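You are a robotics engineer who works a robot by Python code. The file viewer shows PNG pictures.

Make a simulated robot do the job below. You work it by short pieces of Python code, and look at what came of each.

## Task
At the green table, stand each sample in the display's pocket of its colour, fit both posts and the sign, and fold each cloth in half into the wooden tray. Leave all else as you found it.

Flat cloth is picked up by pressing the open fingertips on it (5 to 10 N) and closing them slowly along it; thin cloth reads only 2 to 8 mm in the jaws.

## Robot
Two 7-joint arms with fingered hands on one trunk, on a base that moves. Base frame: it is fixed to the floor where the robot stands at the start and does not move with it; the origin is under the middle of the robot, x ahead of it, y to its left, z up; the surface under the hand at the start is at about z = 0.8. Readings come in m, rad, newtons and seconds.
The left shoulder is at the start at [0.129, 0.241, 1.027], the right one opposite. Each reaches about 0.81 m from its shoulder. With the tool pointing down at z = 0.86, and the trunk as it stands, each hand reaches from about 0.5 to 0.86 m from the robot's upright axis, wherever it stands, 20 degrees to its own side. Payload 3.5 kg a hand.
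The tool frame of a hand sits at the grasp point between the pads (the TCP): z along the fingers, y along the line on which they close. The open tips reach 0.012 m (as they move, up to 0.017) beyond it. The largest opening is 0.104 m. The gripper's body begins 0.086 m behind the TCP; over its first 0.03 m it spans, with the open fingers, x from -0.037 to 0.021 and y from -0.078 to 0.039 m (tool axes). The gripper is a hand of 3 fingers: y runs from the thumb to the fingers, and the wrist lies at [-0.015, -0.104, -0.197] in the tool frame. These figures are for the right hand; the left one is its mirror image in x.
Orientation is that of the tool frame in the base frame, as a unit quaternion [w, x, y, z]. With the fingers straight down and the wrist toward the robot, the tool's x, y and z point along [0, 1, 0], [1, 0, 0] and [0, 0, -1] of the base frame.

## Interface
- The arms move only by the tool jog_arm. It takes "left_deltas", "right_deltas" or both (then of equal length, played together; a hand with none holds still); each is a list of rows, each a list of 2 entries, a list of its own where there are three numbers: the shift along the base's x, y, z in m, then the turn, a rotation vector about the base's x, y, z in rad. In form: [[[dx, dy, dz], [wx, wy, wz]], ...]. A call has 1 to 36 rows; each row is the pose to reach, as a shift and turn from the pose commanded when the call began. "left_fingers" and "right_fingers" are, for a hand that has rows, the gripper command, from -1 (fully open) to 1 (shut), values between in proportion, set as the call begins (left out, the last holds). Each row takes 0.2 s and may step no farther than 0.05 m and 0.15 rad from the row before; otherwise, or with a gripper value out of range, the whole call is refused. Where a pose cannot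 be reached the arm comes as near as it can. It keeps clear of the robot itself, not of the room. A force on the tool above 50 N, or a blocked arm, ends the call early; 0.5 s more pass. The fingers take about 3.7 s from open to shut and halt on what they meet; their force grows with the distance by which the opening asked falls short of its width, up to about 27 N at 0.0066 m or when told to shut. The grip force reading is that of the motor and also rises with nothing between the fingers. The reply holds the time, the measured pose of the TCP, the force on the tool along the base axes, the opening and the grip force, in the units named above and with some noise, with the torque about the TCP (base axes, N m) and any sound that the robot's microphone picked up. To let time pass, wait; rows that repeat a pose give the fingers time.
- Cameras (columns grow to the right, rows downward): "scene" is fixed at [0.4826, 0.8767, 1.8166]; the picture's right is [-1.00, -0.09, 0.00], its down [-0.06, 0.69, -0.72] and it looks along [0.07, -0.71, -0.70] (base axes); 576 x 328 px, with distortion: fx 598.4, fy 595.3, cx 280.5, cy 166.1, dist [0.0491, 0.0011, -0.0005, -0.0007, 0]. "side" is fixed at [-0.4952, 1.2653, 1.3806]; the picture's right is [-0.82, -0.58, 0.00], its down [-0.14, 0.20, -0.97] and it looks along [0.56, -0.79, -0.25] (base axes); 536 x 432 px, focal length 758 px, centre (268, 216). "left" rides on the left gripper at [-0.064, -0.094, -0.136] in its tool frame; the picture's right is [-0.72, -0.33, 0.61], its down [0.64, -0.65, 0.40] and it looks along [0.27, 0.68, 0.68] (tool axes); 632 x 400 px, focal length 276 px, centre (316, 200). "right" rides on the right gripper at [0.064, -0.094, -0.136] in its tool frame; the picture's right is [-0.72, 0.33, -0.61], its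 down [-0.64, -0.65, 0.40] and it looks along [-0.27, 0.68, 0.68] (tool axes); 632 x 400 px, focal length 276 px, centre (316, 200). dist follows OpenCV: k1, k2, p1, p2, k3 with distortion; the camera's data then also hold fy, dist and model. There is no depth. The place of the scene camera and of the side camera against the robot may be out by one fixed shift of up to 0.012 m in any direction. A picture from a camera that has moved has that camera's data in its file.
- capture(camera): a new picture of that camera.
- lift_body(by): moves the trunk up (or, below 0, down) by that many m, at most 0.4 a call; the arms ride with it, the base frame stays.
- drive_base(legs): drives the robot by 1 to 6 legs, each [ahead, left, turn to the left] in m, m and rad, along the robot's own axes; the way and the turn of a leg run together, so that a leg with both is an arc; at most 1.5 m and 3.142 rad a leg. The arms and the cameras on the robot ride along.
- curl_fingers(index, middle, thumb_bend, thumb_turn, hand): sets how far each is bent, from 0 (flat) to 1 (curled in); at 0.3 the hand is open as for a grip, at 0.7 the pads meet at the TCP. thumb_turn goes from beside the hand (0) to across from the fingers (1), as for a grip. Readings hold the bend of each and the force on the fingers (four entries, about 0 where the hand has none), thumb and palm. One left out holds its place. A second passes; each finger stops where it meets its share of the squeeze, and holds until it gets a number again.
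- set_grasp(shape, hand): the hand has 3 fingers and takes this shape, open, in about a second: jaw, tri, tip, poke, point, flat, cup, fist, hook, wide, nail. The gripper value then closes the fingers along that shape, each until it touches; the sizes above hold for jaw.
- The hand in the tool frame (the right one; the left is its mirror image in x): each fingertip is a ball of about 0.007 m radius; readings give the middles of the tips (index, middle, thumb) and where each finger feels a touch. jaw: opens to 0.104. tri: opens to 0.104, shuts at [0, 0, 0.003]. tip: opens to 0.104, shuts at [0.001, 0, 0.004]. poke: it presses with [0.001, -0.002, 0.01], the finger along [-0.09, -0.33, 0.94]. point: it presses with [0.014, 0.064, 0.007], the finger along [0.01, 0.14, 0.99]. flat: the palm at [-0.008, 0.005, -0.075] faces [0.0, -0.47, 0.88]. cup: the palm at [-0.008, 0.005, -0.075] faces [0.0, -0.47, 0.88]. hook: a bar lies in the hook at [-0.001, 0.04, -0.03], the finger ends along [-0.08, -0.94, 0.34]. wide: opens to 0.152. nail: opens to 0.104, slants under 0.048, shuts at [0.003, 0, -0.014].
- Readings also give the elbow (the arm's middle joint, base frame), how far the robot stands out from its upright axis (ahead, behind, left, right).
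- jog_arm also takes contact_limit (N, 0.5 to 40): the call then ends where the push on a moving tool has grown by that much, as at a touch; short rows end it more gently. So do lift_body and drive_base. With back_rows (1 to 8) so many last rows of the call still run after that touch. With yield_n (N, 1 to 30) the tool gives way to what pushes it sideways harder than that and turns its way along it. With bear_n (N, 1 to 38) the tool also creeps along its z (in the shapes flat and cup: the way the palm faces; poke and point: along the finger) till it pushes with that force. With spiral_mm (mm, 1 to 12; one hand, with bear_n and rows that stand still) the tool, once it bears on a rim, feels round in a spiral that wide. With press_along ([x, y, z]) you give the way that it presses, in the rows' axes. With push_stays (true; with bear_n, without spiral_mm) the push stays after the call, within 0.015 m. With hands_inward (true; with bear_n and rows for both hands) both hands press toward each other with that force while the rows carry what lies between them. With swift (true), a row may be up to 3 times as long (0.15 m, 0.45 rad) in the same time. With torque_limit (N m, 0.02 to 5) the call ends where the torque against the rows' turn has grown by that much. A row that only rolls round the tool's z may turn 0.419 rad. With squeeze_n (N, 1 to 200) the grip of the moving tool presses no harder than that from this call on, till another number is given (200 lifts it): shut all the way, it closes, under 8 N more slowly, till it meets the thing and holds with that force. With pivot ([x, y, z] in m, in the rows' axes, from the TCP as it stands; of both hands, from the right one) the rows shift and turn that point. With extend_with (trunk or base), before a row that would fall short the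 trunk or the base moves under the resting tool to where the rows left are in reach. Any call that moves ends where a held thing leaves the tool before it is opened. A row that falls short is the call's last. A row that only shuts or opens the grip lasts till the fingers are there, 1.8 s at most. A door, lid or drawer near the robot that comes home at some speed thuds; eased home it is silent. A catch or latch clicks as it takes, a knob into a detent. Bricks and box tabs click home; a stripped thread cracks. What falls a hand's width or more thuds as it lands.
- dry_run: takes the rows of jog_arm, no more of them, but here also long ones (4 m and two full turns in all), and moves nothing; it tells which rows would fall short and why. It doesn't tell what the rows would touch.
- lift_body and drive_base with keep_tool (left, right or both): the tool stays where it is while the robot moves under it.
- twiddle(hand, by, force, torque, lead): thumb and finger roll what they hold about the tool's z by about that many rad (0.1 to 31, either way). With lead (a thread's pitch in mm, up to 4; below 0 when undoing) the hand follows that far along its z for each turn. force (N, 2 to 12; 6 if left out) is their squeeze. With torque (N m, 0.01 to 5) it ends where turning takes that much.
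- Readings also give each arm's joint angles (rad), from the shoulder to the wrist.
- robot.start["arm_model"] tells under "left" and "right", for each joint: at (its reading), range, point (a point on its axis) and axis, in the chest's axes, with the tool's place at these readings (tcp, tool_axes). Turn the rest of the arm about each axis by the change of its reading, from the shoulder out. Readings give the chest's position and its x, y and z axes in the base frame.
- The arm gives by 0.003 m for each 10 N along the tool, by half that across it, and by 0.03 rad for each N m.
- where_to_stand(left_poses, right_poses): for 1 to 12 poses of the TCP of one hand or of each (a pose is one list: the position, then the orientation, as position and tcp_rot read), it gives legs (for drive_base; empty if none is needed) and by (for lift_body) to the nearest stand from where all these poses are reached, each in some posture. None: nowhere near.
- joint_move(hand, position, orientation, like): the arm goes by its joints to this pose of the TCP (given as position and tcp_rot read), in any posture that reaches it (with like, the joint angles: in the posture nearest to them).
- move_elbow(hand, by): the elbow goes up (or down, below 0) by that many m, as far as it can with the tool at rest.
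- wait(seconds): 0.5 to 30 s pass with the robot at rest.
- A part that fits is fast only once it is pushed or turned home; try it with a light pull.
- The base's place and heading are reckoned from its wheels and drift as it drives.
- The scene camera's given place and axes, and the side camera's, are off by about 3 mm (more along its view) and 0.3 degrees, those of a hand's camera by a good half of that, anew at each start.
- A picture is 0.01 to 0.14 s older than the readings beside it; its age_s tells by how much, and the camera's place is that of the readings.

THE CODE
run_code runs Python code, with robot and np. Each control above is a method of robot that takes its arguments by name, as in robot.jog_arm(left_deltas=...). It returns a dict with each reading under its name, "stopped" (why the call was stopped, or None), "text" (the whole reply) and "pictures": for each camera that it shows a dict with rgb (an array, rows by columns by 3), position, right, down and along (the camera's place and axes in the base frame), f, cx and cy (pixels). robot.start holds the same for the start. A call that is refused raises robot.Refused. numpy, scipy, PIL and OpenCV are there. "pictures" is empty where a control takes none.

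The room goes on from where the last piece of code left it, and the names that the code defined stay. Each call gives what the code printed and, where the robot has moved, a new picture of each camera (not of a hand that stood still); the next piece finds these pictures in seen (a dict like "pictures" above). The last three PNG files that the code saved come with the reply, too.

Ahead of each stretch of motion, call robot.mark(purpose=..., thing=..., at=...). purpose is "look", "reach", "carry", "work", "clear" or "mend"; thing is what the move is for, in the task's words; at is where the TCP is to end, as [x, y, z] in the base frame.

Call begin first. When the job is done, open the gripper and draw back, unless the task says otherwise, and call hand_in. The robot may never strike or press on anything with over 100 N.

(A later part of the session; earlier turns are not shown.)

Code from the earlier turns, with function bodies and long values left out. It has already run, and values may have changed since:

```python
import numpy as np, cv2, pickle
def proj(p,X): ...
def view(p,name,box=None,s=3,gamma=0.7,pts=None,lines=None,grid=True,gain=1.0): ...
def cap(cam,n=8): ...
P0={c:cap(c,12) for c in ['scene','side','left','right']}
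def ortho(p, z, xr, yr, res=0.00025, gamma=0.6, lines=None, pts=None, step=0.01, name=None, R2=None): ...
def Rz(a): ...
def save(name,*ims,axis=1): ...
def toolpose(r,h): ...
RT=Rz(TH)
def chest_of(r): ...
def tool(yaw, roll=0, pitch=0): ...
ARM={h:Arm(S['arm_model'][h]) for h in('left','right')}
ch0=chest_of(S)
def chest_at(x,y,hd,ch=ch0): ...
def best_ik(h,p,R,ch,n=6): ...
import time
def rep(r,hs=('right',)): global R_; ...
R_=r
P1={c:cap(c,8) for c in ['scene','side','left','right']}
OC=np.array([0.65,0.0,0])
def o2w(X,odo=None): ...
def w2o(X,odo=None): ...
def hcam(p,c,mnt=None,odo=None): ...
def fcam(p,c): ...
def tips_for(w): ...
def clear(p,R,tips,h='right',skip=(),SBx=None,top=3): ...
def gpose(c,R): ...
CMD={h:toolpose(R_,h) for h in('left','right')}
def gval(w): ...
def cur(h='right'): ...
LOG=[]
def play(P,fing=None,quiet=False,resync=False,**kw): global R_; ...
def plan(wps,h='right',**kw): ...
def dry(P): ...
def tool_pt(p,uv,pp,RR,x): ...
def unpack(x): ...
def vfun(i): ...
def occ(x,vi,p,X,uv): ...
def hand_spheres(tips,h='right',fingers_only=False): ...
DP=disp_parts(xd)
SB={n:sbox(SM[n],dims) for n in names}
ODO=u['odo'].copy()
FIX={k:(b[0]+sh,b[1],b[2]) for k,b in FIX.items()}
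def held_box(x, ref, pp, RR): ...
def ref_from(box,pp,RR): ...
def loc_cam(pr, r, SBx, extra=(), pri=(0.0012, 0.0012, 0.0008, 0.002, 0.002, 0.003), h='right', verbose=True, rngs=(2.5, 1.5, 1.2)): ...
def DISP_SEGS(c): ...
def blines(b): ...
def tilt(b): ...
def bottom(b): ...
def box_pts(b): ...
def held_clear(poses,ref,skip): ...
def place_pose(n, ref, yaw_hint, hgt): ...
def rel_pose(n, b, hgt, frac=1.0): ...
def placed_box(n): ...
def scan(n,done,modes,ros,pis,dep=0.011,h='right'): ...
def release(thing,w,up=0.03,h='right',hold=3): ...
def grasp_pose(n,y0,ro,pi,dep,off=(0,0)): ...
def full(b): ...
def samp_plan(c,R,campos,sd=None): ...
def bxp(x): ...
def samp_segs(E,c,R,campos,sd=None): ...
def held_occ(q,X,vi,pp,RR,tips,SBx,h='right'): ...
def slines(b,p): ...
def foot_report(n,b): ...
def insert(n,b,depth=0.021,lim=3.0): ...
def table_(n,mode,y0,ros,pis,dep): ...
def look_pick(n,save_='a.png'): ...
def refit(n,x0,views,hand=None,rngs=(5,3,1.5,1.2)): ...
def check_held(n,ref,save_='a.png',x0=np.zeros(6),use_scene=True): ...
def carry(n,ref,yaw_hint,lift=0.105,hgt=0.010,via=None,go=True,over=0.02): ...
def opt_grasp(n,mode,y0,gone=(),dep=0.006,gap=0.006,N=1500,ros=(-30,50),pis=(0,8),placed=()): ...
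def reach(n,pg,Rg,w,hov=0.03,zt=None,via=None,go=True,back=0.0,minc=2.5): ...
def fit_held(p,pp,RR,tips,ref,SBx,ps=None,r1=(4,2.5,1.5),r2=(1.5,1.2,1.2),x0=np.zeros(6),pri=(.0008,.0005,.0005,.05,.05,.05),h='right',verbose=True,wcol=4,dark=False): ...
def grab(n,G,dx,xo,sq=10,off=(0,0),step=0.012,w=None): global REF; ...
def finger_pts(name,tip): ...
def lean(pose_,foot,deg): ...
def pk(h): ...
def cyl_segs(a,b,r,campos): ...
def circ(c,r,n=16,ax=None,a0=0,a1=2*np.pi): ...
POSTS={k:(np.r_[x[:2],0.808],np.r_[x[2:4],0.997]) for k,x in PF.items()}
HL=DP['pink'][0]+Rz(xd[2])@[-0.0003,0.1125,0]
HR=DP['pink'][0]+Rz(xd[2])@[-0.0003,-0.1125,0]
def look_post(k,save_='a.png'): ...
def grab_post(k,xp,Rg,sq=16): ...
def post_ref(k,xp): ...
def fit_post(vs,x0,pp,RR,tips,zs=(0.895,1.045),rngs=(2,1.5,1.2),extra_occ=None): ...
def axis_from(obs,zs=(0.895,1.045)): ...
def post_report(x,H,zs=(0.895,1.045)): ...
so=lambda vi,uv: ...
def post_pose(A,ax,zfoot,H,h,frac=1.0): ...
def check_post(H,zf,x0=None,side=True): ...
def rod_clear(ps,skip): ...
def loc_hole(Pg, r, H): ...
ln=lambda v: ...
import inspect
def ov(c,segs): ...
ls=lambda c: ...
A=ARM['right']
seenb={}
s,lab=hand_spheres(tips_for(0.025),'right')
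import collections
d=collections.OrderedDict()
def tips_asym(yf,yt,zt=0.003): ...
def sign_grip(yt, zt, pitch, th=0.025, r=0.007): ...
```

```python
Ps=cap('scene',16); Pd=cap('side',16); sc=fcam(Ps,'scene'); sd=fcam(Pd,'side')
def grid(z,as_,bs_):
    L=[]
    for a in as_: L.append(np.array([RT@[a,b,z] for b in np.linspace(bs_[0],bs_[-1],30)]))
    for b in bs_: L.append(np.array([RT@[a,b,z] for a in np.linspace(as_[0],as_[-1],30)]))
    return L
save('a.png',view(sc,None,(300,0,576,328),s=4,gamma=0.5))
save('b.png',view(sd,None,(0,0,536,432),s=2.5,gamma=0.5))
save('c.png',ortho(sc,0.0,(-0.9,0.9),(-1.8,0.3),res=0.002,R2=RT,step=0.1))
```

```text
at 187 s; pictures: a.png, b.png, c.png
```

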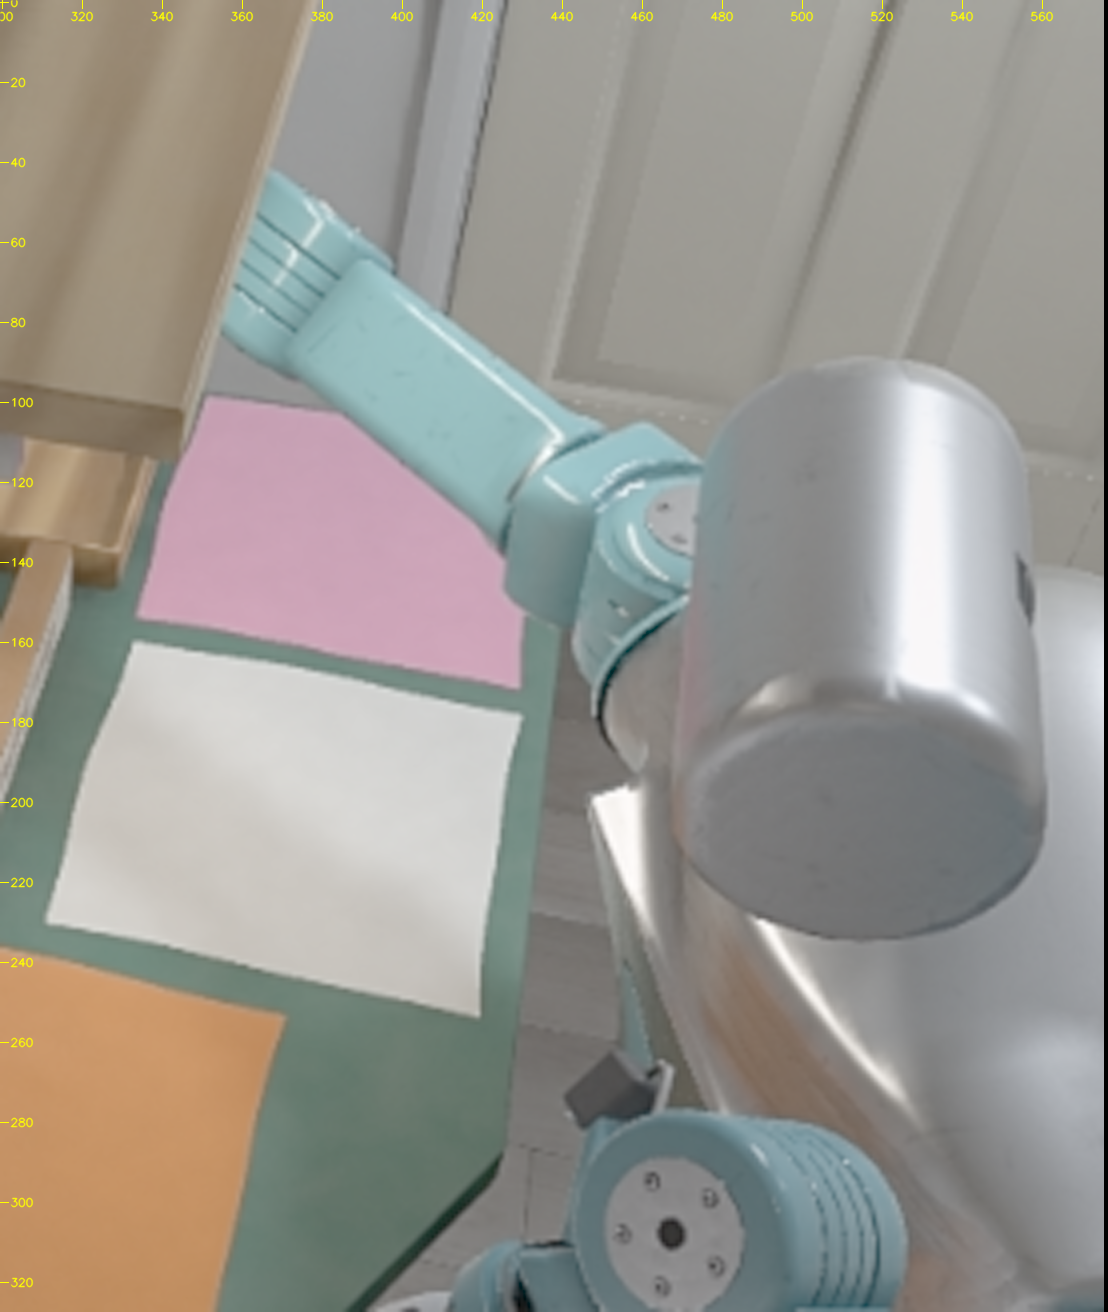

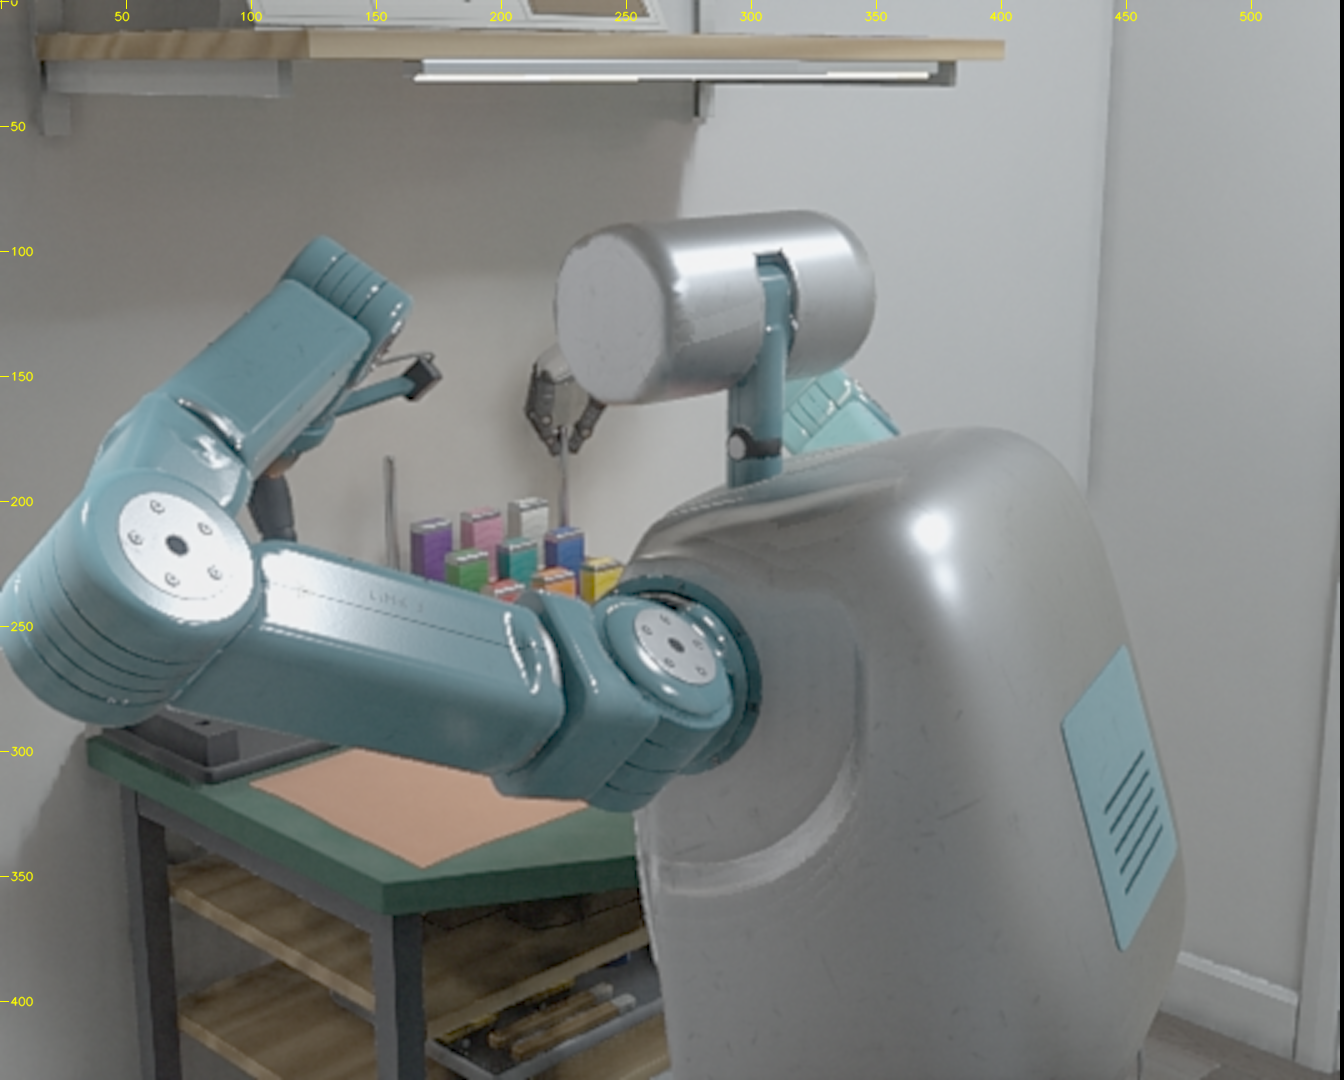

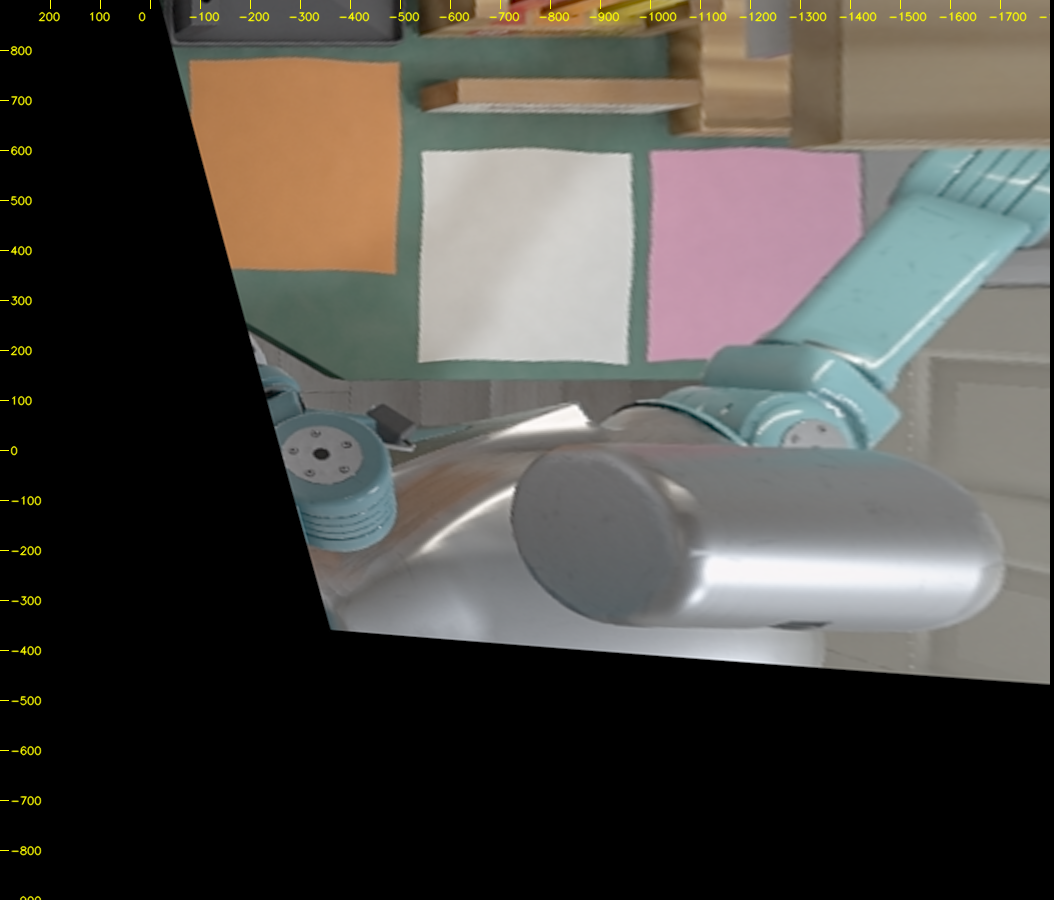

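```python
print(type(P0),P0.keys(), P1.keys())
a=view(P0['right'],None,(0,0,632,400),s=1.6,gamma=0.5); b=view(P1['right'],None,(0,0,632,400),s=1.6,gamma=0.5)
save('a.png',a,b,axis=0)
save('b.png',view(P0['side'],None,(0,0,536,432),s=2,gamma=0.5))
save('c.png',view(P0['scene'],None,(0,0,576,328),s=2.2,gamma=0.5))
```

```text
<class 'dict'> dict_keys(['scene', 'side', 'left', 'right']) dict_keys(['scene', 'side', 'left', 'right'])
at 187 s; pictures: a.png, b.png, c.png
```

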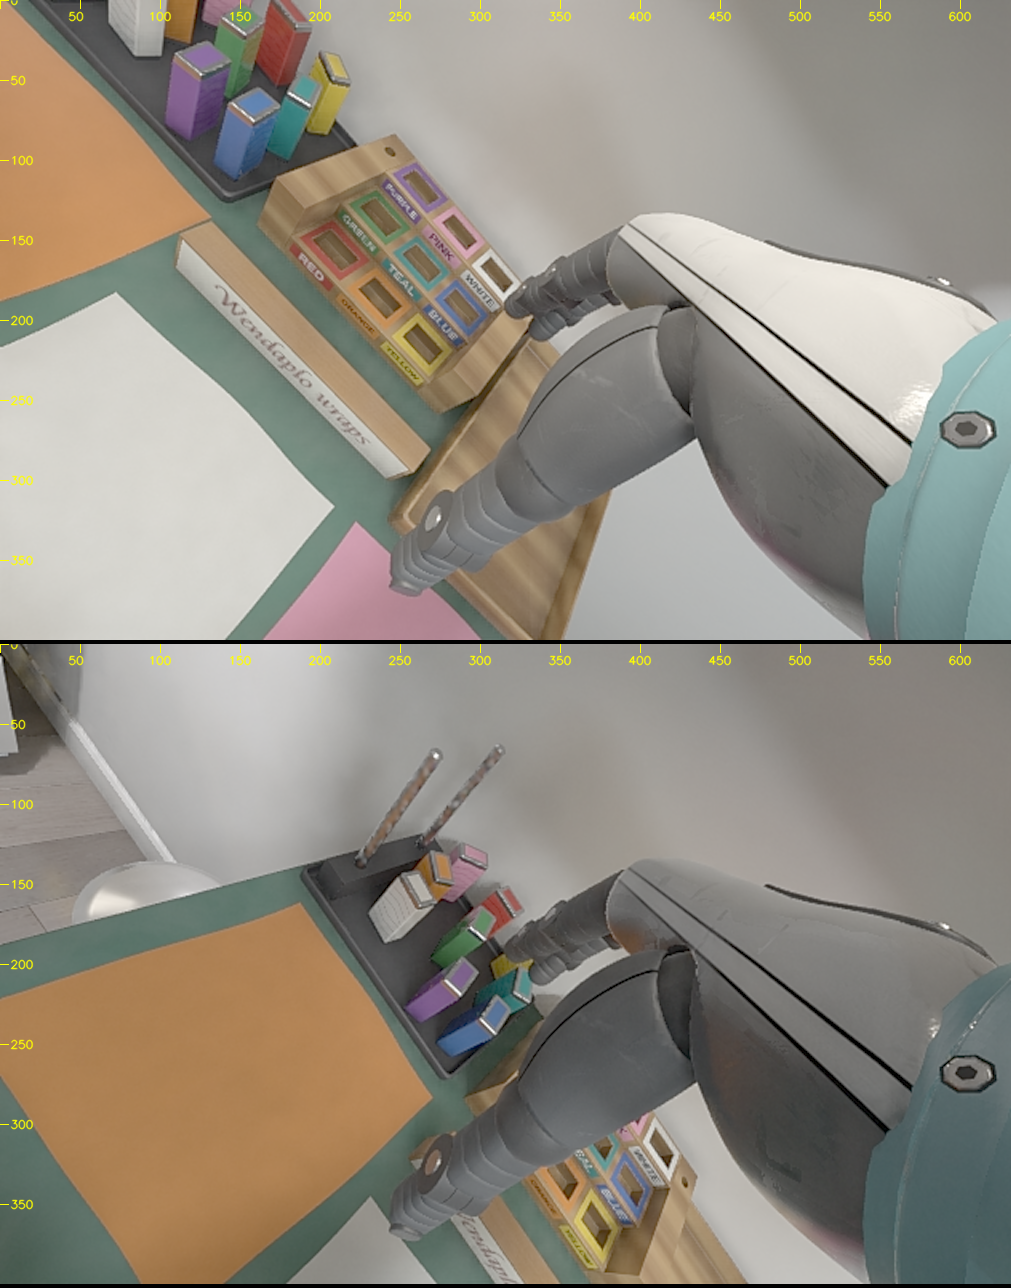

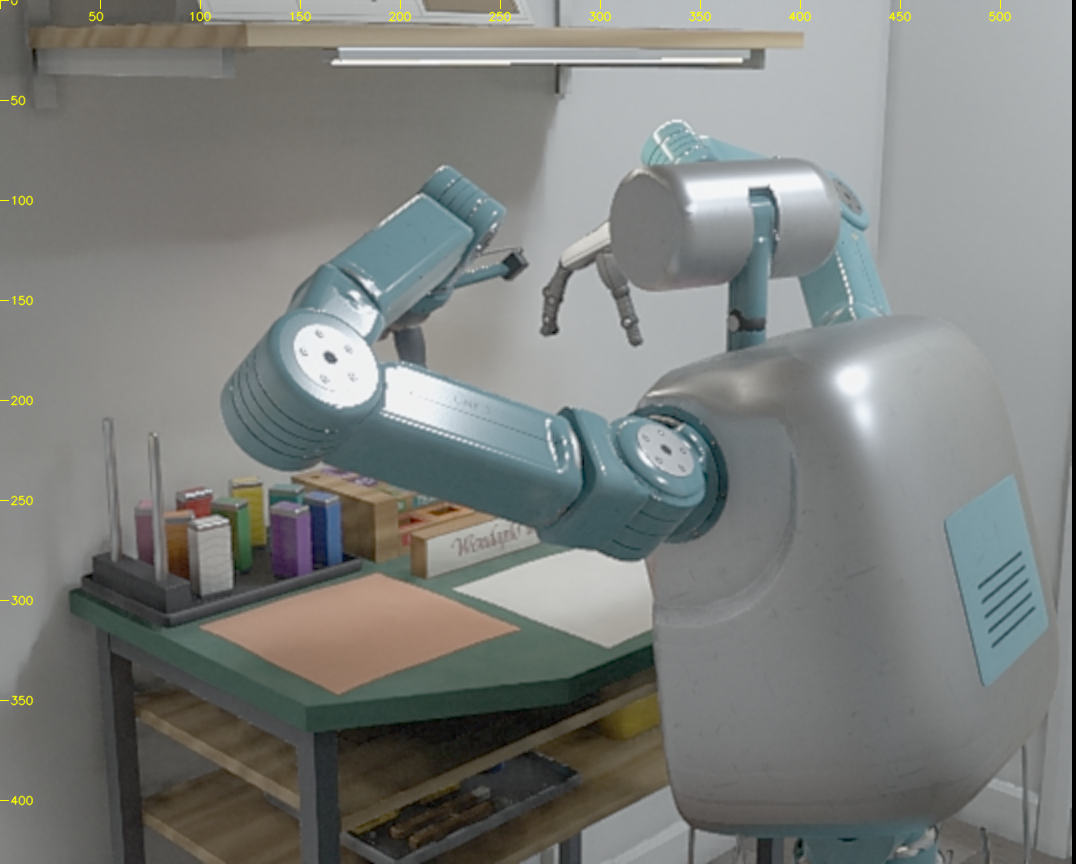

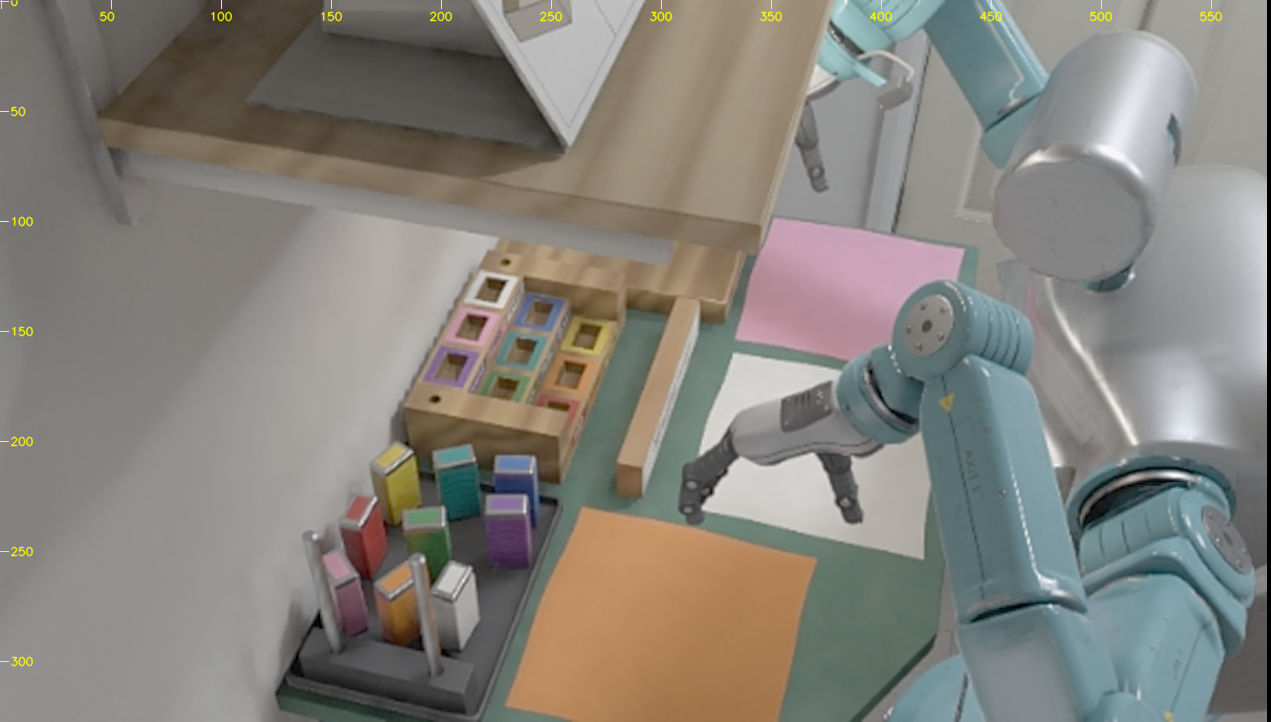

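```python
A=ARM['right']
print([np.round(x,3) for x in A.fk(np.array(R_['right_joint angles']),chest_of(R_))])
print(A.pt, A.ax, ch0)
TD=-9.8
def T_(a,b,z): return RT@np.array([a,b,z])
def chT(a,b,hd,ch=None):
    X=T_(a,b,0); return chest_at(X[0],X[1],hd+TD) if ch is None else chest_at(X[0],X[1],hd+TD,ch)
Rs=tool(TD,0,12); CS=np.array([0,0.023,0.001])
sg_pick=(T_(0.5325,-0.014,0.836)-Rs@CS,Rs); sg_up=(T_(0.5325,-0.014,0.93)-Rs@CS,Rs); sg_mid=(T_(0.63,-0.014,1.05)-Rs@CS,Rs); sg_hov=(T_(0.7385,-0.0125,1.06)-Rs@CS,Rs); sg_in=(T_(0.7385,-0.0125,1.015)-Rs@CS,Rs)
t0=time.time()
for a in(-0.04,-0.08,-0.12,-0.16):
    for b in(0.2,0.26):
        for hd in(0,10):
            ch=chT(a,b,hd); print(a,b,hd,[best_ik('right',*P,ch,n=3)[0] for P in(sg_pick,sg_up,sg_mid,sg_hov,sg_in)])
print(time.time()-t0)
```

```text
[array([ 0.71 , -0.248,  0.994]), array([[-0.775,  0.587,  0.235],
       [ 0.589,  0.805, -0.072],
       [-0.231,  0.083, -0.969]]), array([[ 0.176,  0.049,  1.029],
       [ 0.189, -0.016,  1.029],
       [ 0.242, -0.09 ,  1.028],
       [ 0.382, -0.249,  1.044],
       [ 0.458, -0.291,  1.079],
       [ 0.614, -0.327,  1.18 ],
       [ 0.644, -0.304,  1.14 ]]), array([[ 0.182, -0.983,  0.   ],
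       [-0.043, -0.008, -0.999],
       [ 0.586, -0.81 , -0.019],
       [-0.561, -0.423,  0.712],
       [ 0.823, -0.189,  0.536],
       [ 0.092, -0.886, -0.454],
       [ 0.541,  0.427, -0.724]])]
[[ 0.02   -0.1735  0.    ]
 [ 0.02   -0.2405  0.    ]
 [ 0.0491 -0.3088  0.0517]
 [ 0.1247 -0.4494  0.1929]
 [ 0.1385 -0.3695  0.2397]
 [ 0.1427 -0.1858  0.2854]
 [ 0.1877 -0.1858  0.2537]] [[ 0.     -1.      0.    ]
 [ 0.8712  0.     -0.4909]
 [ 0.3221 -0.7546  0.5717]
 [-0.91   -0.0803  0.4068]
 [ 0.0222  0.9702  0.2412]
 [ 0.5636 -0.2114  0.7985]
 [ 0.8172  0.0014 -0.5764]] (array([ 0.1101, -0.    ,  1.0329]), array([[ 0.9521,  0.    ,  0.3058],
       [ 0.    ,  1.    ,  0.    ],
       [-0.3058,  0.    ,  0.9521]]))
-0.04 0.2 0 [0.15, 0.15, 0.45, 0.45, 0.45]
-0.04 0.2 10 [-1, 0.02, 0.45, 0.45, 0.45]
-0.04 0.26 0 [0.15, 0.15, 0.45, 0.45, 0.45]
-0.04 0.26 10 [0.02, 0.02, 0.45, 0.45, 0.45]
-0.08 0.2 0 [0.3, 0.3, 0.45, 0.45, 0.45]
-0.08 0.2 10 [0.15, 0.15, 0.45, 0.45, 0.45]
-0.08 0.26 0 [0.3, 0.3, 0.45, 0.45, 0.45]
-0.08 0.26 10 [0.15, 0.15, 0.45, 0.45, 0.45]
-0.12 0.2 0 [0.45, 0.45, 0.45, -1, -1]
-0.12 0.2 10 [0.3, 0.3, 0.45, 0.45, 0.45]
-0.12 0.26 0 [0.45, 0.45, 0.45, -1, -1]
-0.12 0.26 10 [0.3, 0.3, 0.45, 0.45, 0.45]
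-0.16 0.2 0 [0.45, 0.45, 0.45, -1, -1]
-0.16 0.2 10 [0.45, 0.45, 0.45, -1, -1]
-0.16 0.26 0 [0.45, 0.45, 0.45, -1, -1]
-0.16 0.26 10 [0.45, 0.45, 0.45, -1, -1]
2.221762180328369
at 187 s; pictures: none, as the robot has not moved
```

```python
ZT=0.8015
def pair(ac,b,z,yr=90,yl=-90,sp=0.08,rr=0,rl=0,pr=0,pl=0):
    return (T_(ac+sp,b,z),tool(TD+yr,rr,pr)),(T_(ac-sp,b,z),tool(TD+yl,rl,pl))
def ik2(PP,ch): return (best_ik('right',*PP[0],ch,n=3)[0],best_ik('left',*PP[1],ch,n=3)[0])
print('orange')
for yr,yl in((90,-90),(70,-70),(0,0)):
  for a in(-0.04,-0.08,-0.14,-0.2):
    out=[]
    for b in(0.2,0.26,0.32):
        ch=chT(a,b,0)
        if yr==0:
            f=lambda z:((T_(0.459,0.258-0.09,z),tool(TD,0,0)),(T_(0.459,0.258+0.09,z),tool(TD,0,0)))
        else: f=lambda z:pair(0.459,0.258,z,yr,yl)
        out.append((b,ik2(f(ZT+0.011),ch),ik2(f(0.97),ch)))
    print(yr,a,out)
print('tray')
for yr,yl in((90,-90),(70,-80)):
  for a in(0.03,-0.02,-0.07):
    for hd in(0,12):
      out=[]
      for b in(-0.25,-0.35,-0.45):
        ch=chT(a,b,hd); out.append((b,ik2(pair(0.63,-0.38,0.93,yr,yl),ch),ik2(pair(0.63,-0.22,0.825,yr,yl),ch)))
      print(yr,a,hd,out)
```

```text
orange
90 -0.04 [(0.2, (0.45, 0.3), (0.45, 0.3)), (0.26, (0.45, 0.3), (0.45, 0.45)), (0.32, (0.45, 0.45), (0.45, 0.45))]
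90 -0.08 [(0.2, (0.45, 0.45), (0.3, 0.45)), (0.26, (0.45, 0.45), (0.45, 0.45)), (0.32, (0.45, 0.45), (0.45, 0.45))]
90 -0.14 [(0.2, (-1, 0.45), (-1, 0.45)), (0.26, (0.3, 0.45), (-1, 0.45)), (0.32, (0.45, 0.45), (-1, 0.45))]
90 -0.2 [(0.2, (-1, 0.45), (-1, 0.45)), (0.26, (-1, 0.45), (-1, 0.45)), (0.32, (-1, 0.45), (-1, 0.45))]
70 -0.04 [(0.2, (0.45, 0.15), (0.45, 0.3)), (0.26, (0.45, 0.15), (0.45, 0.3)), (0.32, (0.45, 0.3), (0.45, 0.45))]
70 -0.08 [(0.2, (0.45, 0.3), (0.45, 0.45)), (0.26, (0.45, 0.3), (0.45, 0.45)), (0.32, (0.45, 0.45), (0.45, 0.45))]
70 -0.14 [(0.2, (0.3, 0.45), (0.15, 0.45)), (0.26, (0.45, 0.45), (0.45, 0.45)), (0.32, (0.45, 0.45), (0.45, 0.45))]
70 -0.2 [(0.2, (-1, 0.45), (-1, 0.45)), (0.26, (-1, 0.45), (-1, 0.45)), (0.32, (-1, 0.45), (-1, 0.45))]
0 -0.04 [(0.2, (0.3, 0.15), (0.45, 0.15)), (0.26, (0.15, 0.15), (0.3, 0.3)), (0.32, (0.15, 0.3), (0.15, 0.45))]
0 -0.08 [(0.2, (0.45, 0.3), (0.45, 0.3)), (0.26, (0.3, 0.3), (0.45, 0.45)), (0.32, (0.3, 0.45), (0.3, 0.45))]
0 -0.14 [(0.2, (0.45, 0.45), (0.45, 0.45)), (0.26, (0.45, 0.45), (0.45, 0.45)), (0.32, (0.45, 0.45), (0.45, 0.45))]
0 -0.2 [(0.2, (0.45, 0.45), (0.45, 0.45)), (0.26, (0.45, 0.45), (0.45, 0.45)), (0.32, (0.45, 0.45), (0.45, 0.45))]
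tray
90 0.03 0 [(-0.25, (0.45, 0.45), (-1, 0.45)), (-0.35, (-1, 0.45), (-1, 0.45)), (-0.45, (-1, 0.45), (-1, 0.45))]
90 0.03 12 [(-0.25, (0.45, 0.02), (0.45, 0.45)), (-0.35, (0.45, 0.3), (0.45, 0.45)), (-0.45, (0.45, 0.45), (-1, 0.45))]
90 -0.02 0 [(-0.25, (-1, 0.3), (-1, 0.45)), (-0.35, (-1, 0.45), (-1, 0.45)), (-0.45, (-1, 0.45), (-1, 0.45))]
90 -0.02 12 [(-0.25, (0.3, -1), (-1, 0.45)), (-0.35, (0.15, 0.15), (-1, 0.45)), (-0.45, (-1, 0.45), (-1, 0.45))]
90 -0.07 0 [(-0.25, (-1, 0.02), (-1, 0.45)), (-0.35, (-1, 0.45), (-1, 0.45)), (-0.45, (-1, 0.45), (-1, 0.45))]
90 -0.07 12 [(-0.25, (-1, -1), (-1, 0.15)), (-0.35, (-1, -1), (-1, 0.45)), (-0.45, (-1, 0.3), (-1, 0.45))]
70 0.03 0 [(-0.25, (0.45, 0.45), (0.45, 0.45)), (-0.35, (0.45, 0.45), (-1, 0.45)), (-0.45, (0.15, 0.45), (-1, 0.45))]
70 0.03 12 [(-0.25, (0.45, 0.02), (0.45, 0.45)), (-0.35, (0.45, 0.45), (0.45, 0.45)), (-0.45, (0.45, 0.45), (-1, 0.45))]
70 -0.02 0 [(-0.25, (-1, 0.3), (-1, 0.45)), (-0.35, (-1, 0.45), (-1, 0.45)), (-0.45, (-1, 0.45), (-1, 0.45))]
70 -0.02 12 [(-0.25, (0.45, -1), (0.45, 0.45)), (-0.35, (0.45, 0.3), (0.3, 0.45)), (-0.45, (0.45, 0.45), (-1, 0.45))]
70 -0.07 0 [(-0.25, (-1, 0.15), (-1, 0.45)), (-0.35, (-1, 0.45), (-1, 0.45)), (-0.45, (-1, 0.45), (-1, 0.45))]
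70 -0.07 12 [(-0.25, (-1, -1), (-1, 0.3)), (-0.35, (-1, 0.02), (-1, 0.45)), (-0.45, (-1, 0.3), (-1, 0.45))]
at 187 s; pictures: none, as the robot has not moved
```

```python
print(ODO,OC)
p0,R0=cur(); 
print(clear(p0,R0,tips_for(0.028)))
robot.mark(purpose='clear',thing='post',at=w2o(p0+[0,0,0.06]).tolist())
back=RT@np.array([-1,0,0.])
ps=[(p0+[0,0,0.001],R0),(p0+[0,0,0.002],R0),(p0+[0,0,0.003],R0),(p0+[0,0,0.012],R0),(p0+[0,0,0.03],R0),(p0+[0,0,0.048]+back*0.004,R0),(p0+[0,0,0.06]+back*0.014,R0)]
print(dry({'right':ps}))
r=play({'right':ps},{'right':gval(0.028)},squeeze_n=10)
POSTS['postR']=(HR.copy(),HR+[0,0,0.14]); print(POSTS)
```

```text
[-0.0006 -0.0011 -0.007 ] [0.65 0.   0.  ]
[(6.2, 'wall', 'middle0'), (39.6, 'white', 'index2'), (75.6, 'pink', 'index1')]
every row is in reach
right err mm [-0.6 -0.6 -0.8] deg [0.18 0.08 0.06]
t 188.7 stopped None
right p [0.6961, -0.247, 1.0505] F [1.5, 0.5, 0.0] M [-0.08, 0.15, 0.06] w 0.0285 gf 0.0 bend [0.59, 0.6, 0.59, 1.0] ff [0.0, 0.0, 0.0, 0.0, 0.0, 0.0]
right joints allow a turn about the tool's z of: [3.142, -0.175]
{'postL': (array([ 0.7453, -0.0281,  0.8249]), array([ 0.7453, -0.0281,  1.0149])), 'postR': (array([ 0.7074, -0.2499,  0.8749]), array([ 0.7074, -0.2499,  1.0149]))}
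at 189 s; pictures: scene, right, side
```

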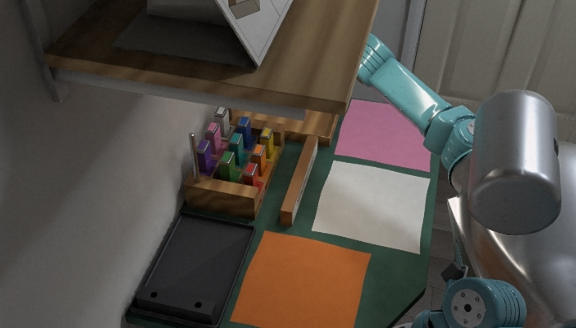

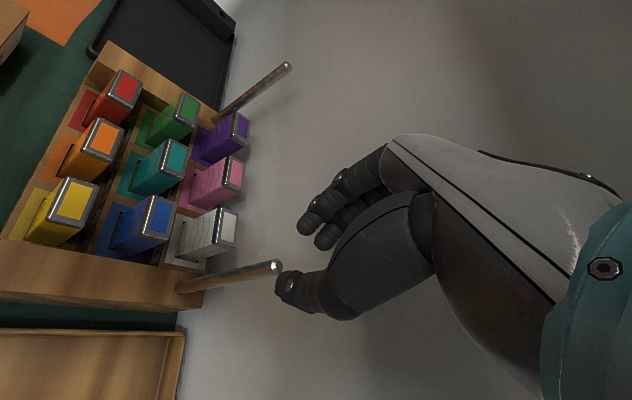

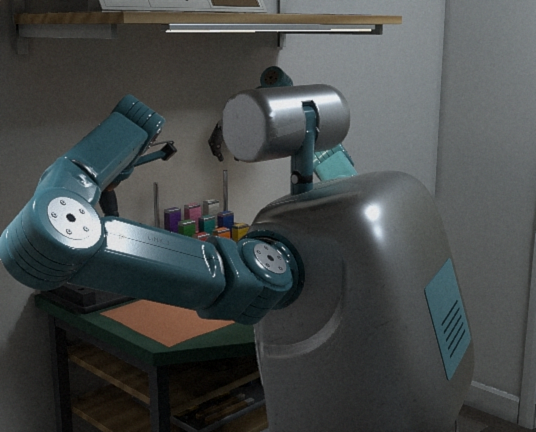

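```python
ROD=None
PhA=cap('right',16); PsA=cap('scene',16); PdA=cap('side',16); rA=dict(R_)
phA,ppA,RRA,xA=loc_cam(PhA,R_,SB)
scA=fcam(PsA,'scene'); sdA=fcam(PdA,'side')
def post_lines(c,H,top=None):
    top=H+[0,0,0.14] if top is None else top
    ax=(top-H)/np.linalg.norm(top-H)
    return [np.array(s) for s in cyl_segs(H,top-ax*0.002,0.006,np.array(c['position']))]+[circ(top,0.004,20),circ(top-ax*0.002,0.006,20)]
ims=[]
for H in(HL,HR):
    u=proj(phA,(H+[0,0,0.14])[None])[0]; b=(int(u[0])-30,int(u[1])-16,int(u[0])+14,int(u[1])+20)
    ims.append(np.concatenate([view(phA,None,b,s=14,gamma=0.6),view(phA,None,b,s=14,gamma=0.6,lines=post_lines(phA,H))],1))
save('a.png',*ims,axis=0)
ims=[]
for c,H in((scA,HL),(sdA,HL),(sdA,HR)):
    u=proj(c,(H+[0,0,0.14])[None])[0]; b=(int(u[0])-10,int(u[1])-8,int(u[0])+11,int(u[1])+24)
    ims.append(np.concatenate([view(c,None,b,s=16,gamma=0.6),view(c,None,b,s=16,gamma=0.6,lines=post_lines(c,H))],0))
save('b.png',*ims)
```

```text
hand offset mm [-1.53 -0.02  1.67] deg [-0.34 -0.27 -0.01] [940] 0.3 0.65
at 189 s; pictures: a.png, b.png
```

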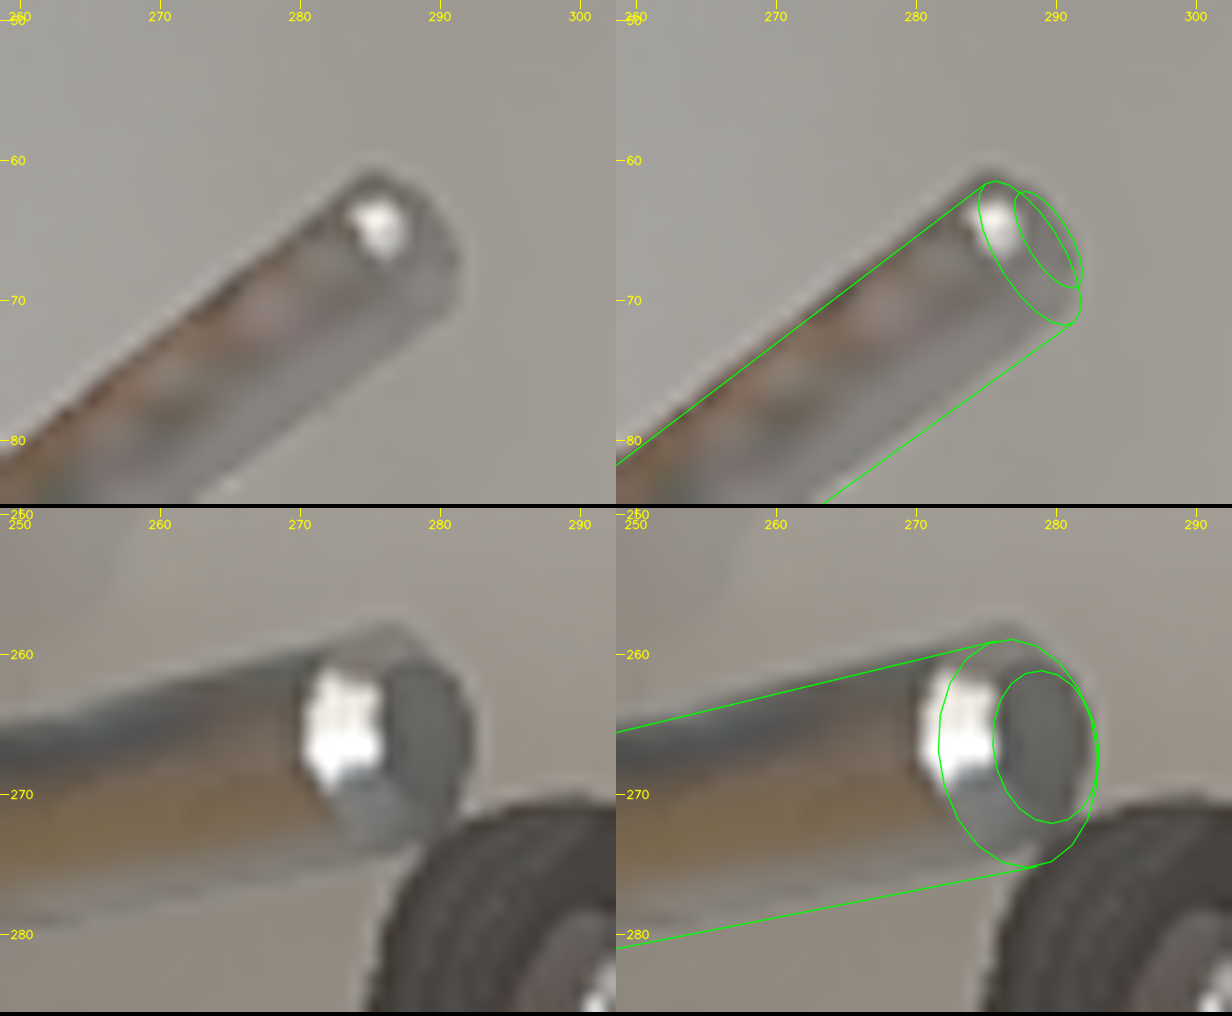

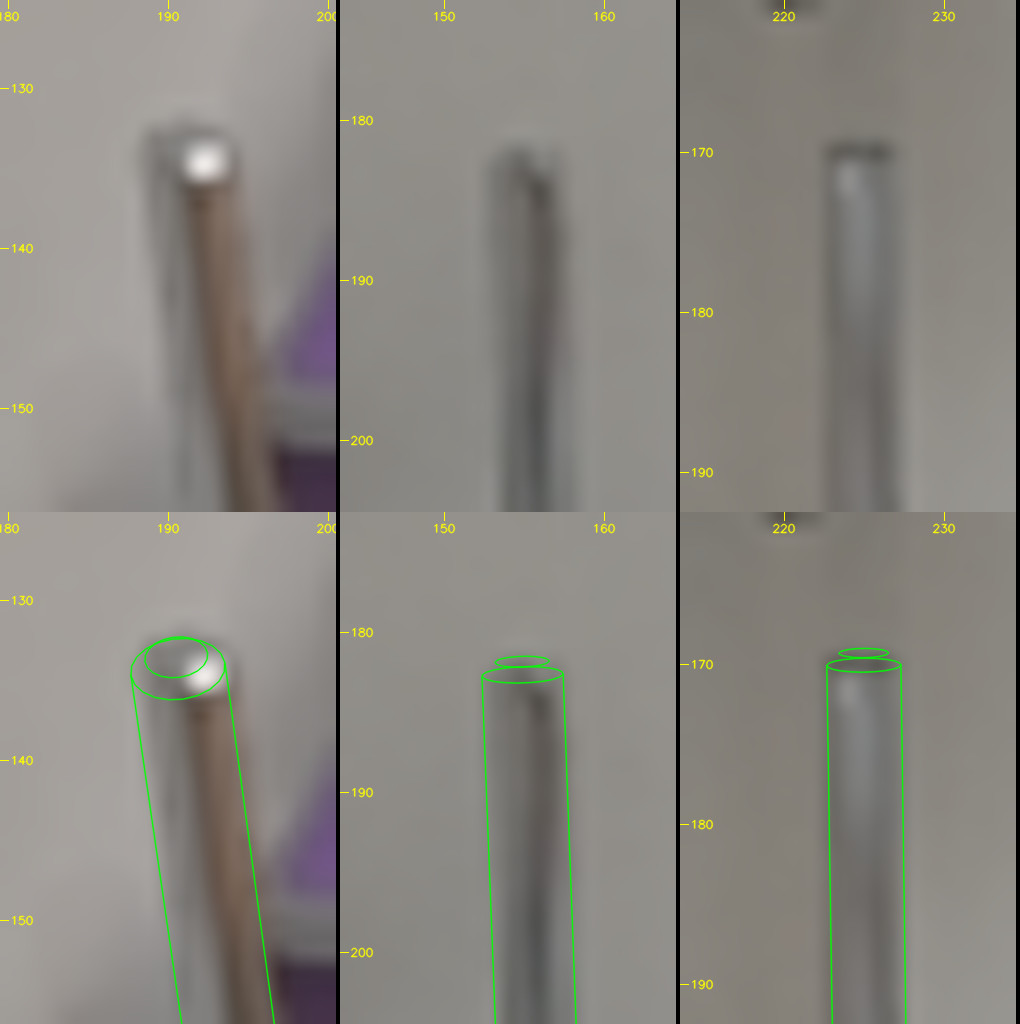

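```python
def base_w(r):
    x,y,hd=r['robot x, y, heading']; X=o2w([x,y,0]); return X,hd+ODO[2]
def leg_to(a,b,hd,r=None):
    r=R_ if r is None else r
    X,h=base_w(r); th=np.radians(hd+TD)-h; d=Rz(-h)@(T_(a,b,0)-X)
    if abs(th)>1e-4:
        M=np.array([[np.sin(th),-(1-np.cos(th))],[1-np.cos(th),np.sin(th)]])/th; d=np.linalg.solve(M,d[:2])
    return [float(d[0]),float(d[1]),float(th)]
def drive(legs,**kw):
    global R_
    r=robot.drive_base(legs=legs,**kw); R_=r; LOG.append({k:v for k,v in r.items() if k!='pictures'})
    for h in('left','right'): CMD[h]=toolpose(r,h)
    rep(r,('left','right')); X,h=base_w(r); print('base (a,b,hd)',(X@RT).round(4),round(np.degrees(h)-TD,2)); return r
print([k for k in R_ if 'robot' in k or 'stand' in k])
lg=leg_to(-0.085,0.24,3); print(lg)
robot.mark(purpose='reach',thing='sign',at=w2o(sg_pick[0]).tolist())
r=drive([lg])
```

```text
['robot x, y, heading', 'stands out']
[-0.06173202882673641, 0.05359918764890453, -0.29671109472332363]
t 190.3 stopped None
left p [0.3986, 0.4163, 1.0411] F [-0.5, 0.1, 0.4] M [-0.01, -0.03, -0.01] w 0.1038 gf 0.0 bend [0.3, 0.3, 0.3, 0.97] ff [0.0, 0.1, 0.1, 0.1, 0.0, 0.0]
right p [0.4706, -0.3783, 1.0508] F [0.6, 0.0, -0.2] M [-0.01, 0.03, 0.04] w 0.0285 gf 0.1 bend [0.59, 0.6, 0.59, 1.0] ff [0.0, 0.0, 0.0, 0.0, 0.0, 0.0]
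base (a,b,hd) [-0.0849  0.2391  0.    ] 2.53
at 190 s; pictures: scene, right, left, side
```

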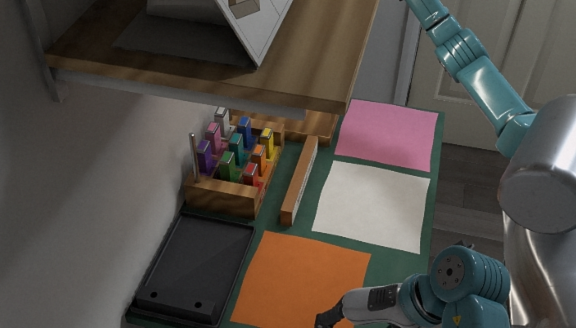

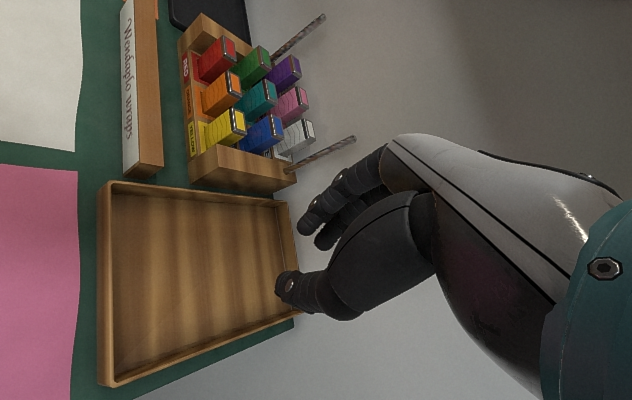

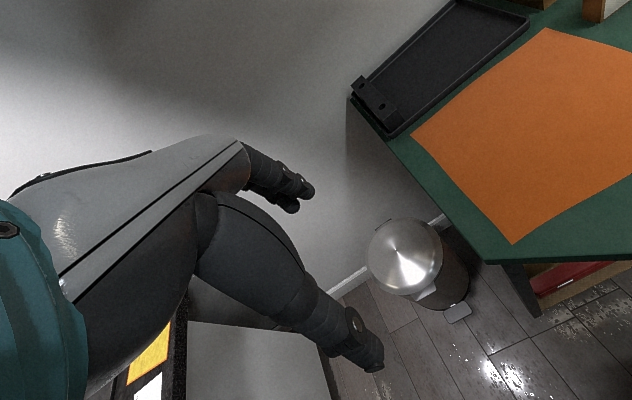

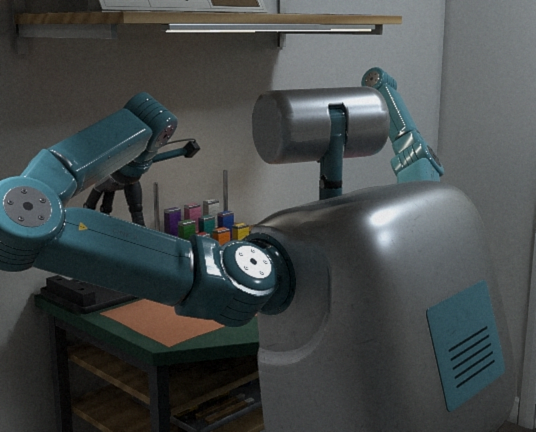

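```python
PhB=cap('right',16); PlB=cap('left',16); PsB=cap('scene',16); PdB=cap('side',8); rB=dict(R_)
ph=hcam(PhB,'right')
L=[l for n in('blockL','blockR','sign','trayL','trayR','trayF','trayB') for l in blines(FIX[n])]+[b for n_,(c,a,b) in DP.items()]+post_lines(ph,HL)+post_lines(ph,HR)
save('a.png',view(ph,None,(70,0,370,400),s=3.4,gamma=0.6,lines=L))
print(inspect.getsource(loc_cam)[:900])
```

```text
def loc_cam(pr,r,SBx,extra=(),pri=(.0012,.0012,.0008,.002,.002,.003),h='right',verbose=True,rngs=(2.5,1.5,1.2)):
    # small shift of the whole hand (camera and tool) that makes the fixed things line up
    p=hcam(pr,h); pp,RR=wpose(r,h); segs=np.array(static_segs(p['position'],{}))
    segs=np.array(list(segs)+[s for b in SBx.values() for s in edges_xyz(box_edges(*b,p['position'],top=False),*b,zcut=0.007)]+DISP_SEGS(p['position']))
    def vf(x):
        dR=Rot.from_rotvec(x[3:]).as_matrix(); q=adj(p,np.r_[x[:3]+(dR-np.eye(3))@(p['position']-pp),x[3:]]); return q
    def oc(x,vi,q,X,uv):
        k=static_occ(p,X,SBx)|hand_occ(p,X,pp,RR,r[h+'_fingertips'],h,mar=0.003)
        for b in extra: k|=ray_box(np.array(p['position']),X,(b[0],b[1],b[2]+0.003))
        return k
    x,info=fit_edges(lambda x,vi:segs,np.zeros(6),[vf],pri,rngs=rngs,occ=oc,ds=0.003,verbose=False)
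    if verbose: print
at 190 s; pictures: a.png
```

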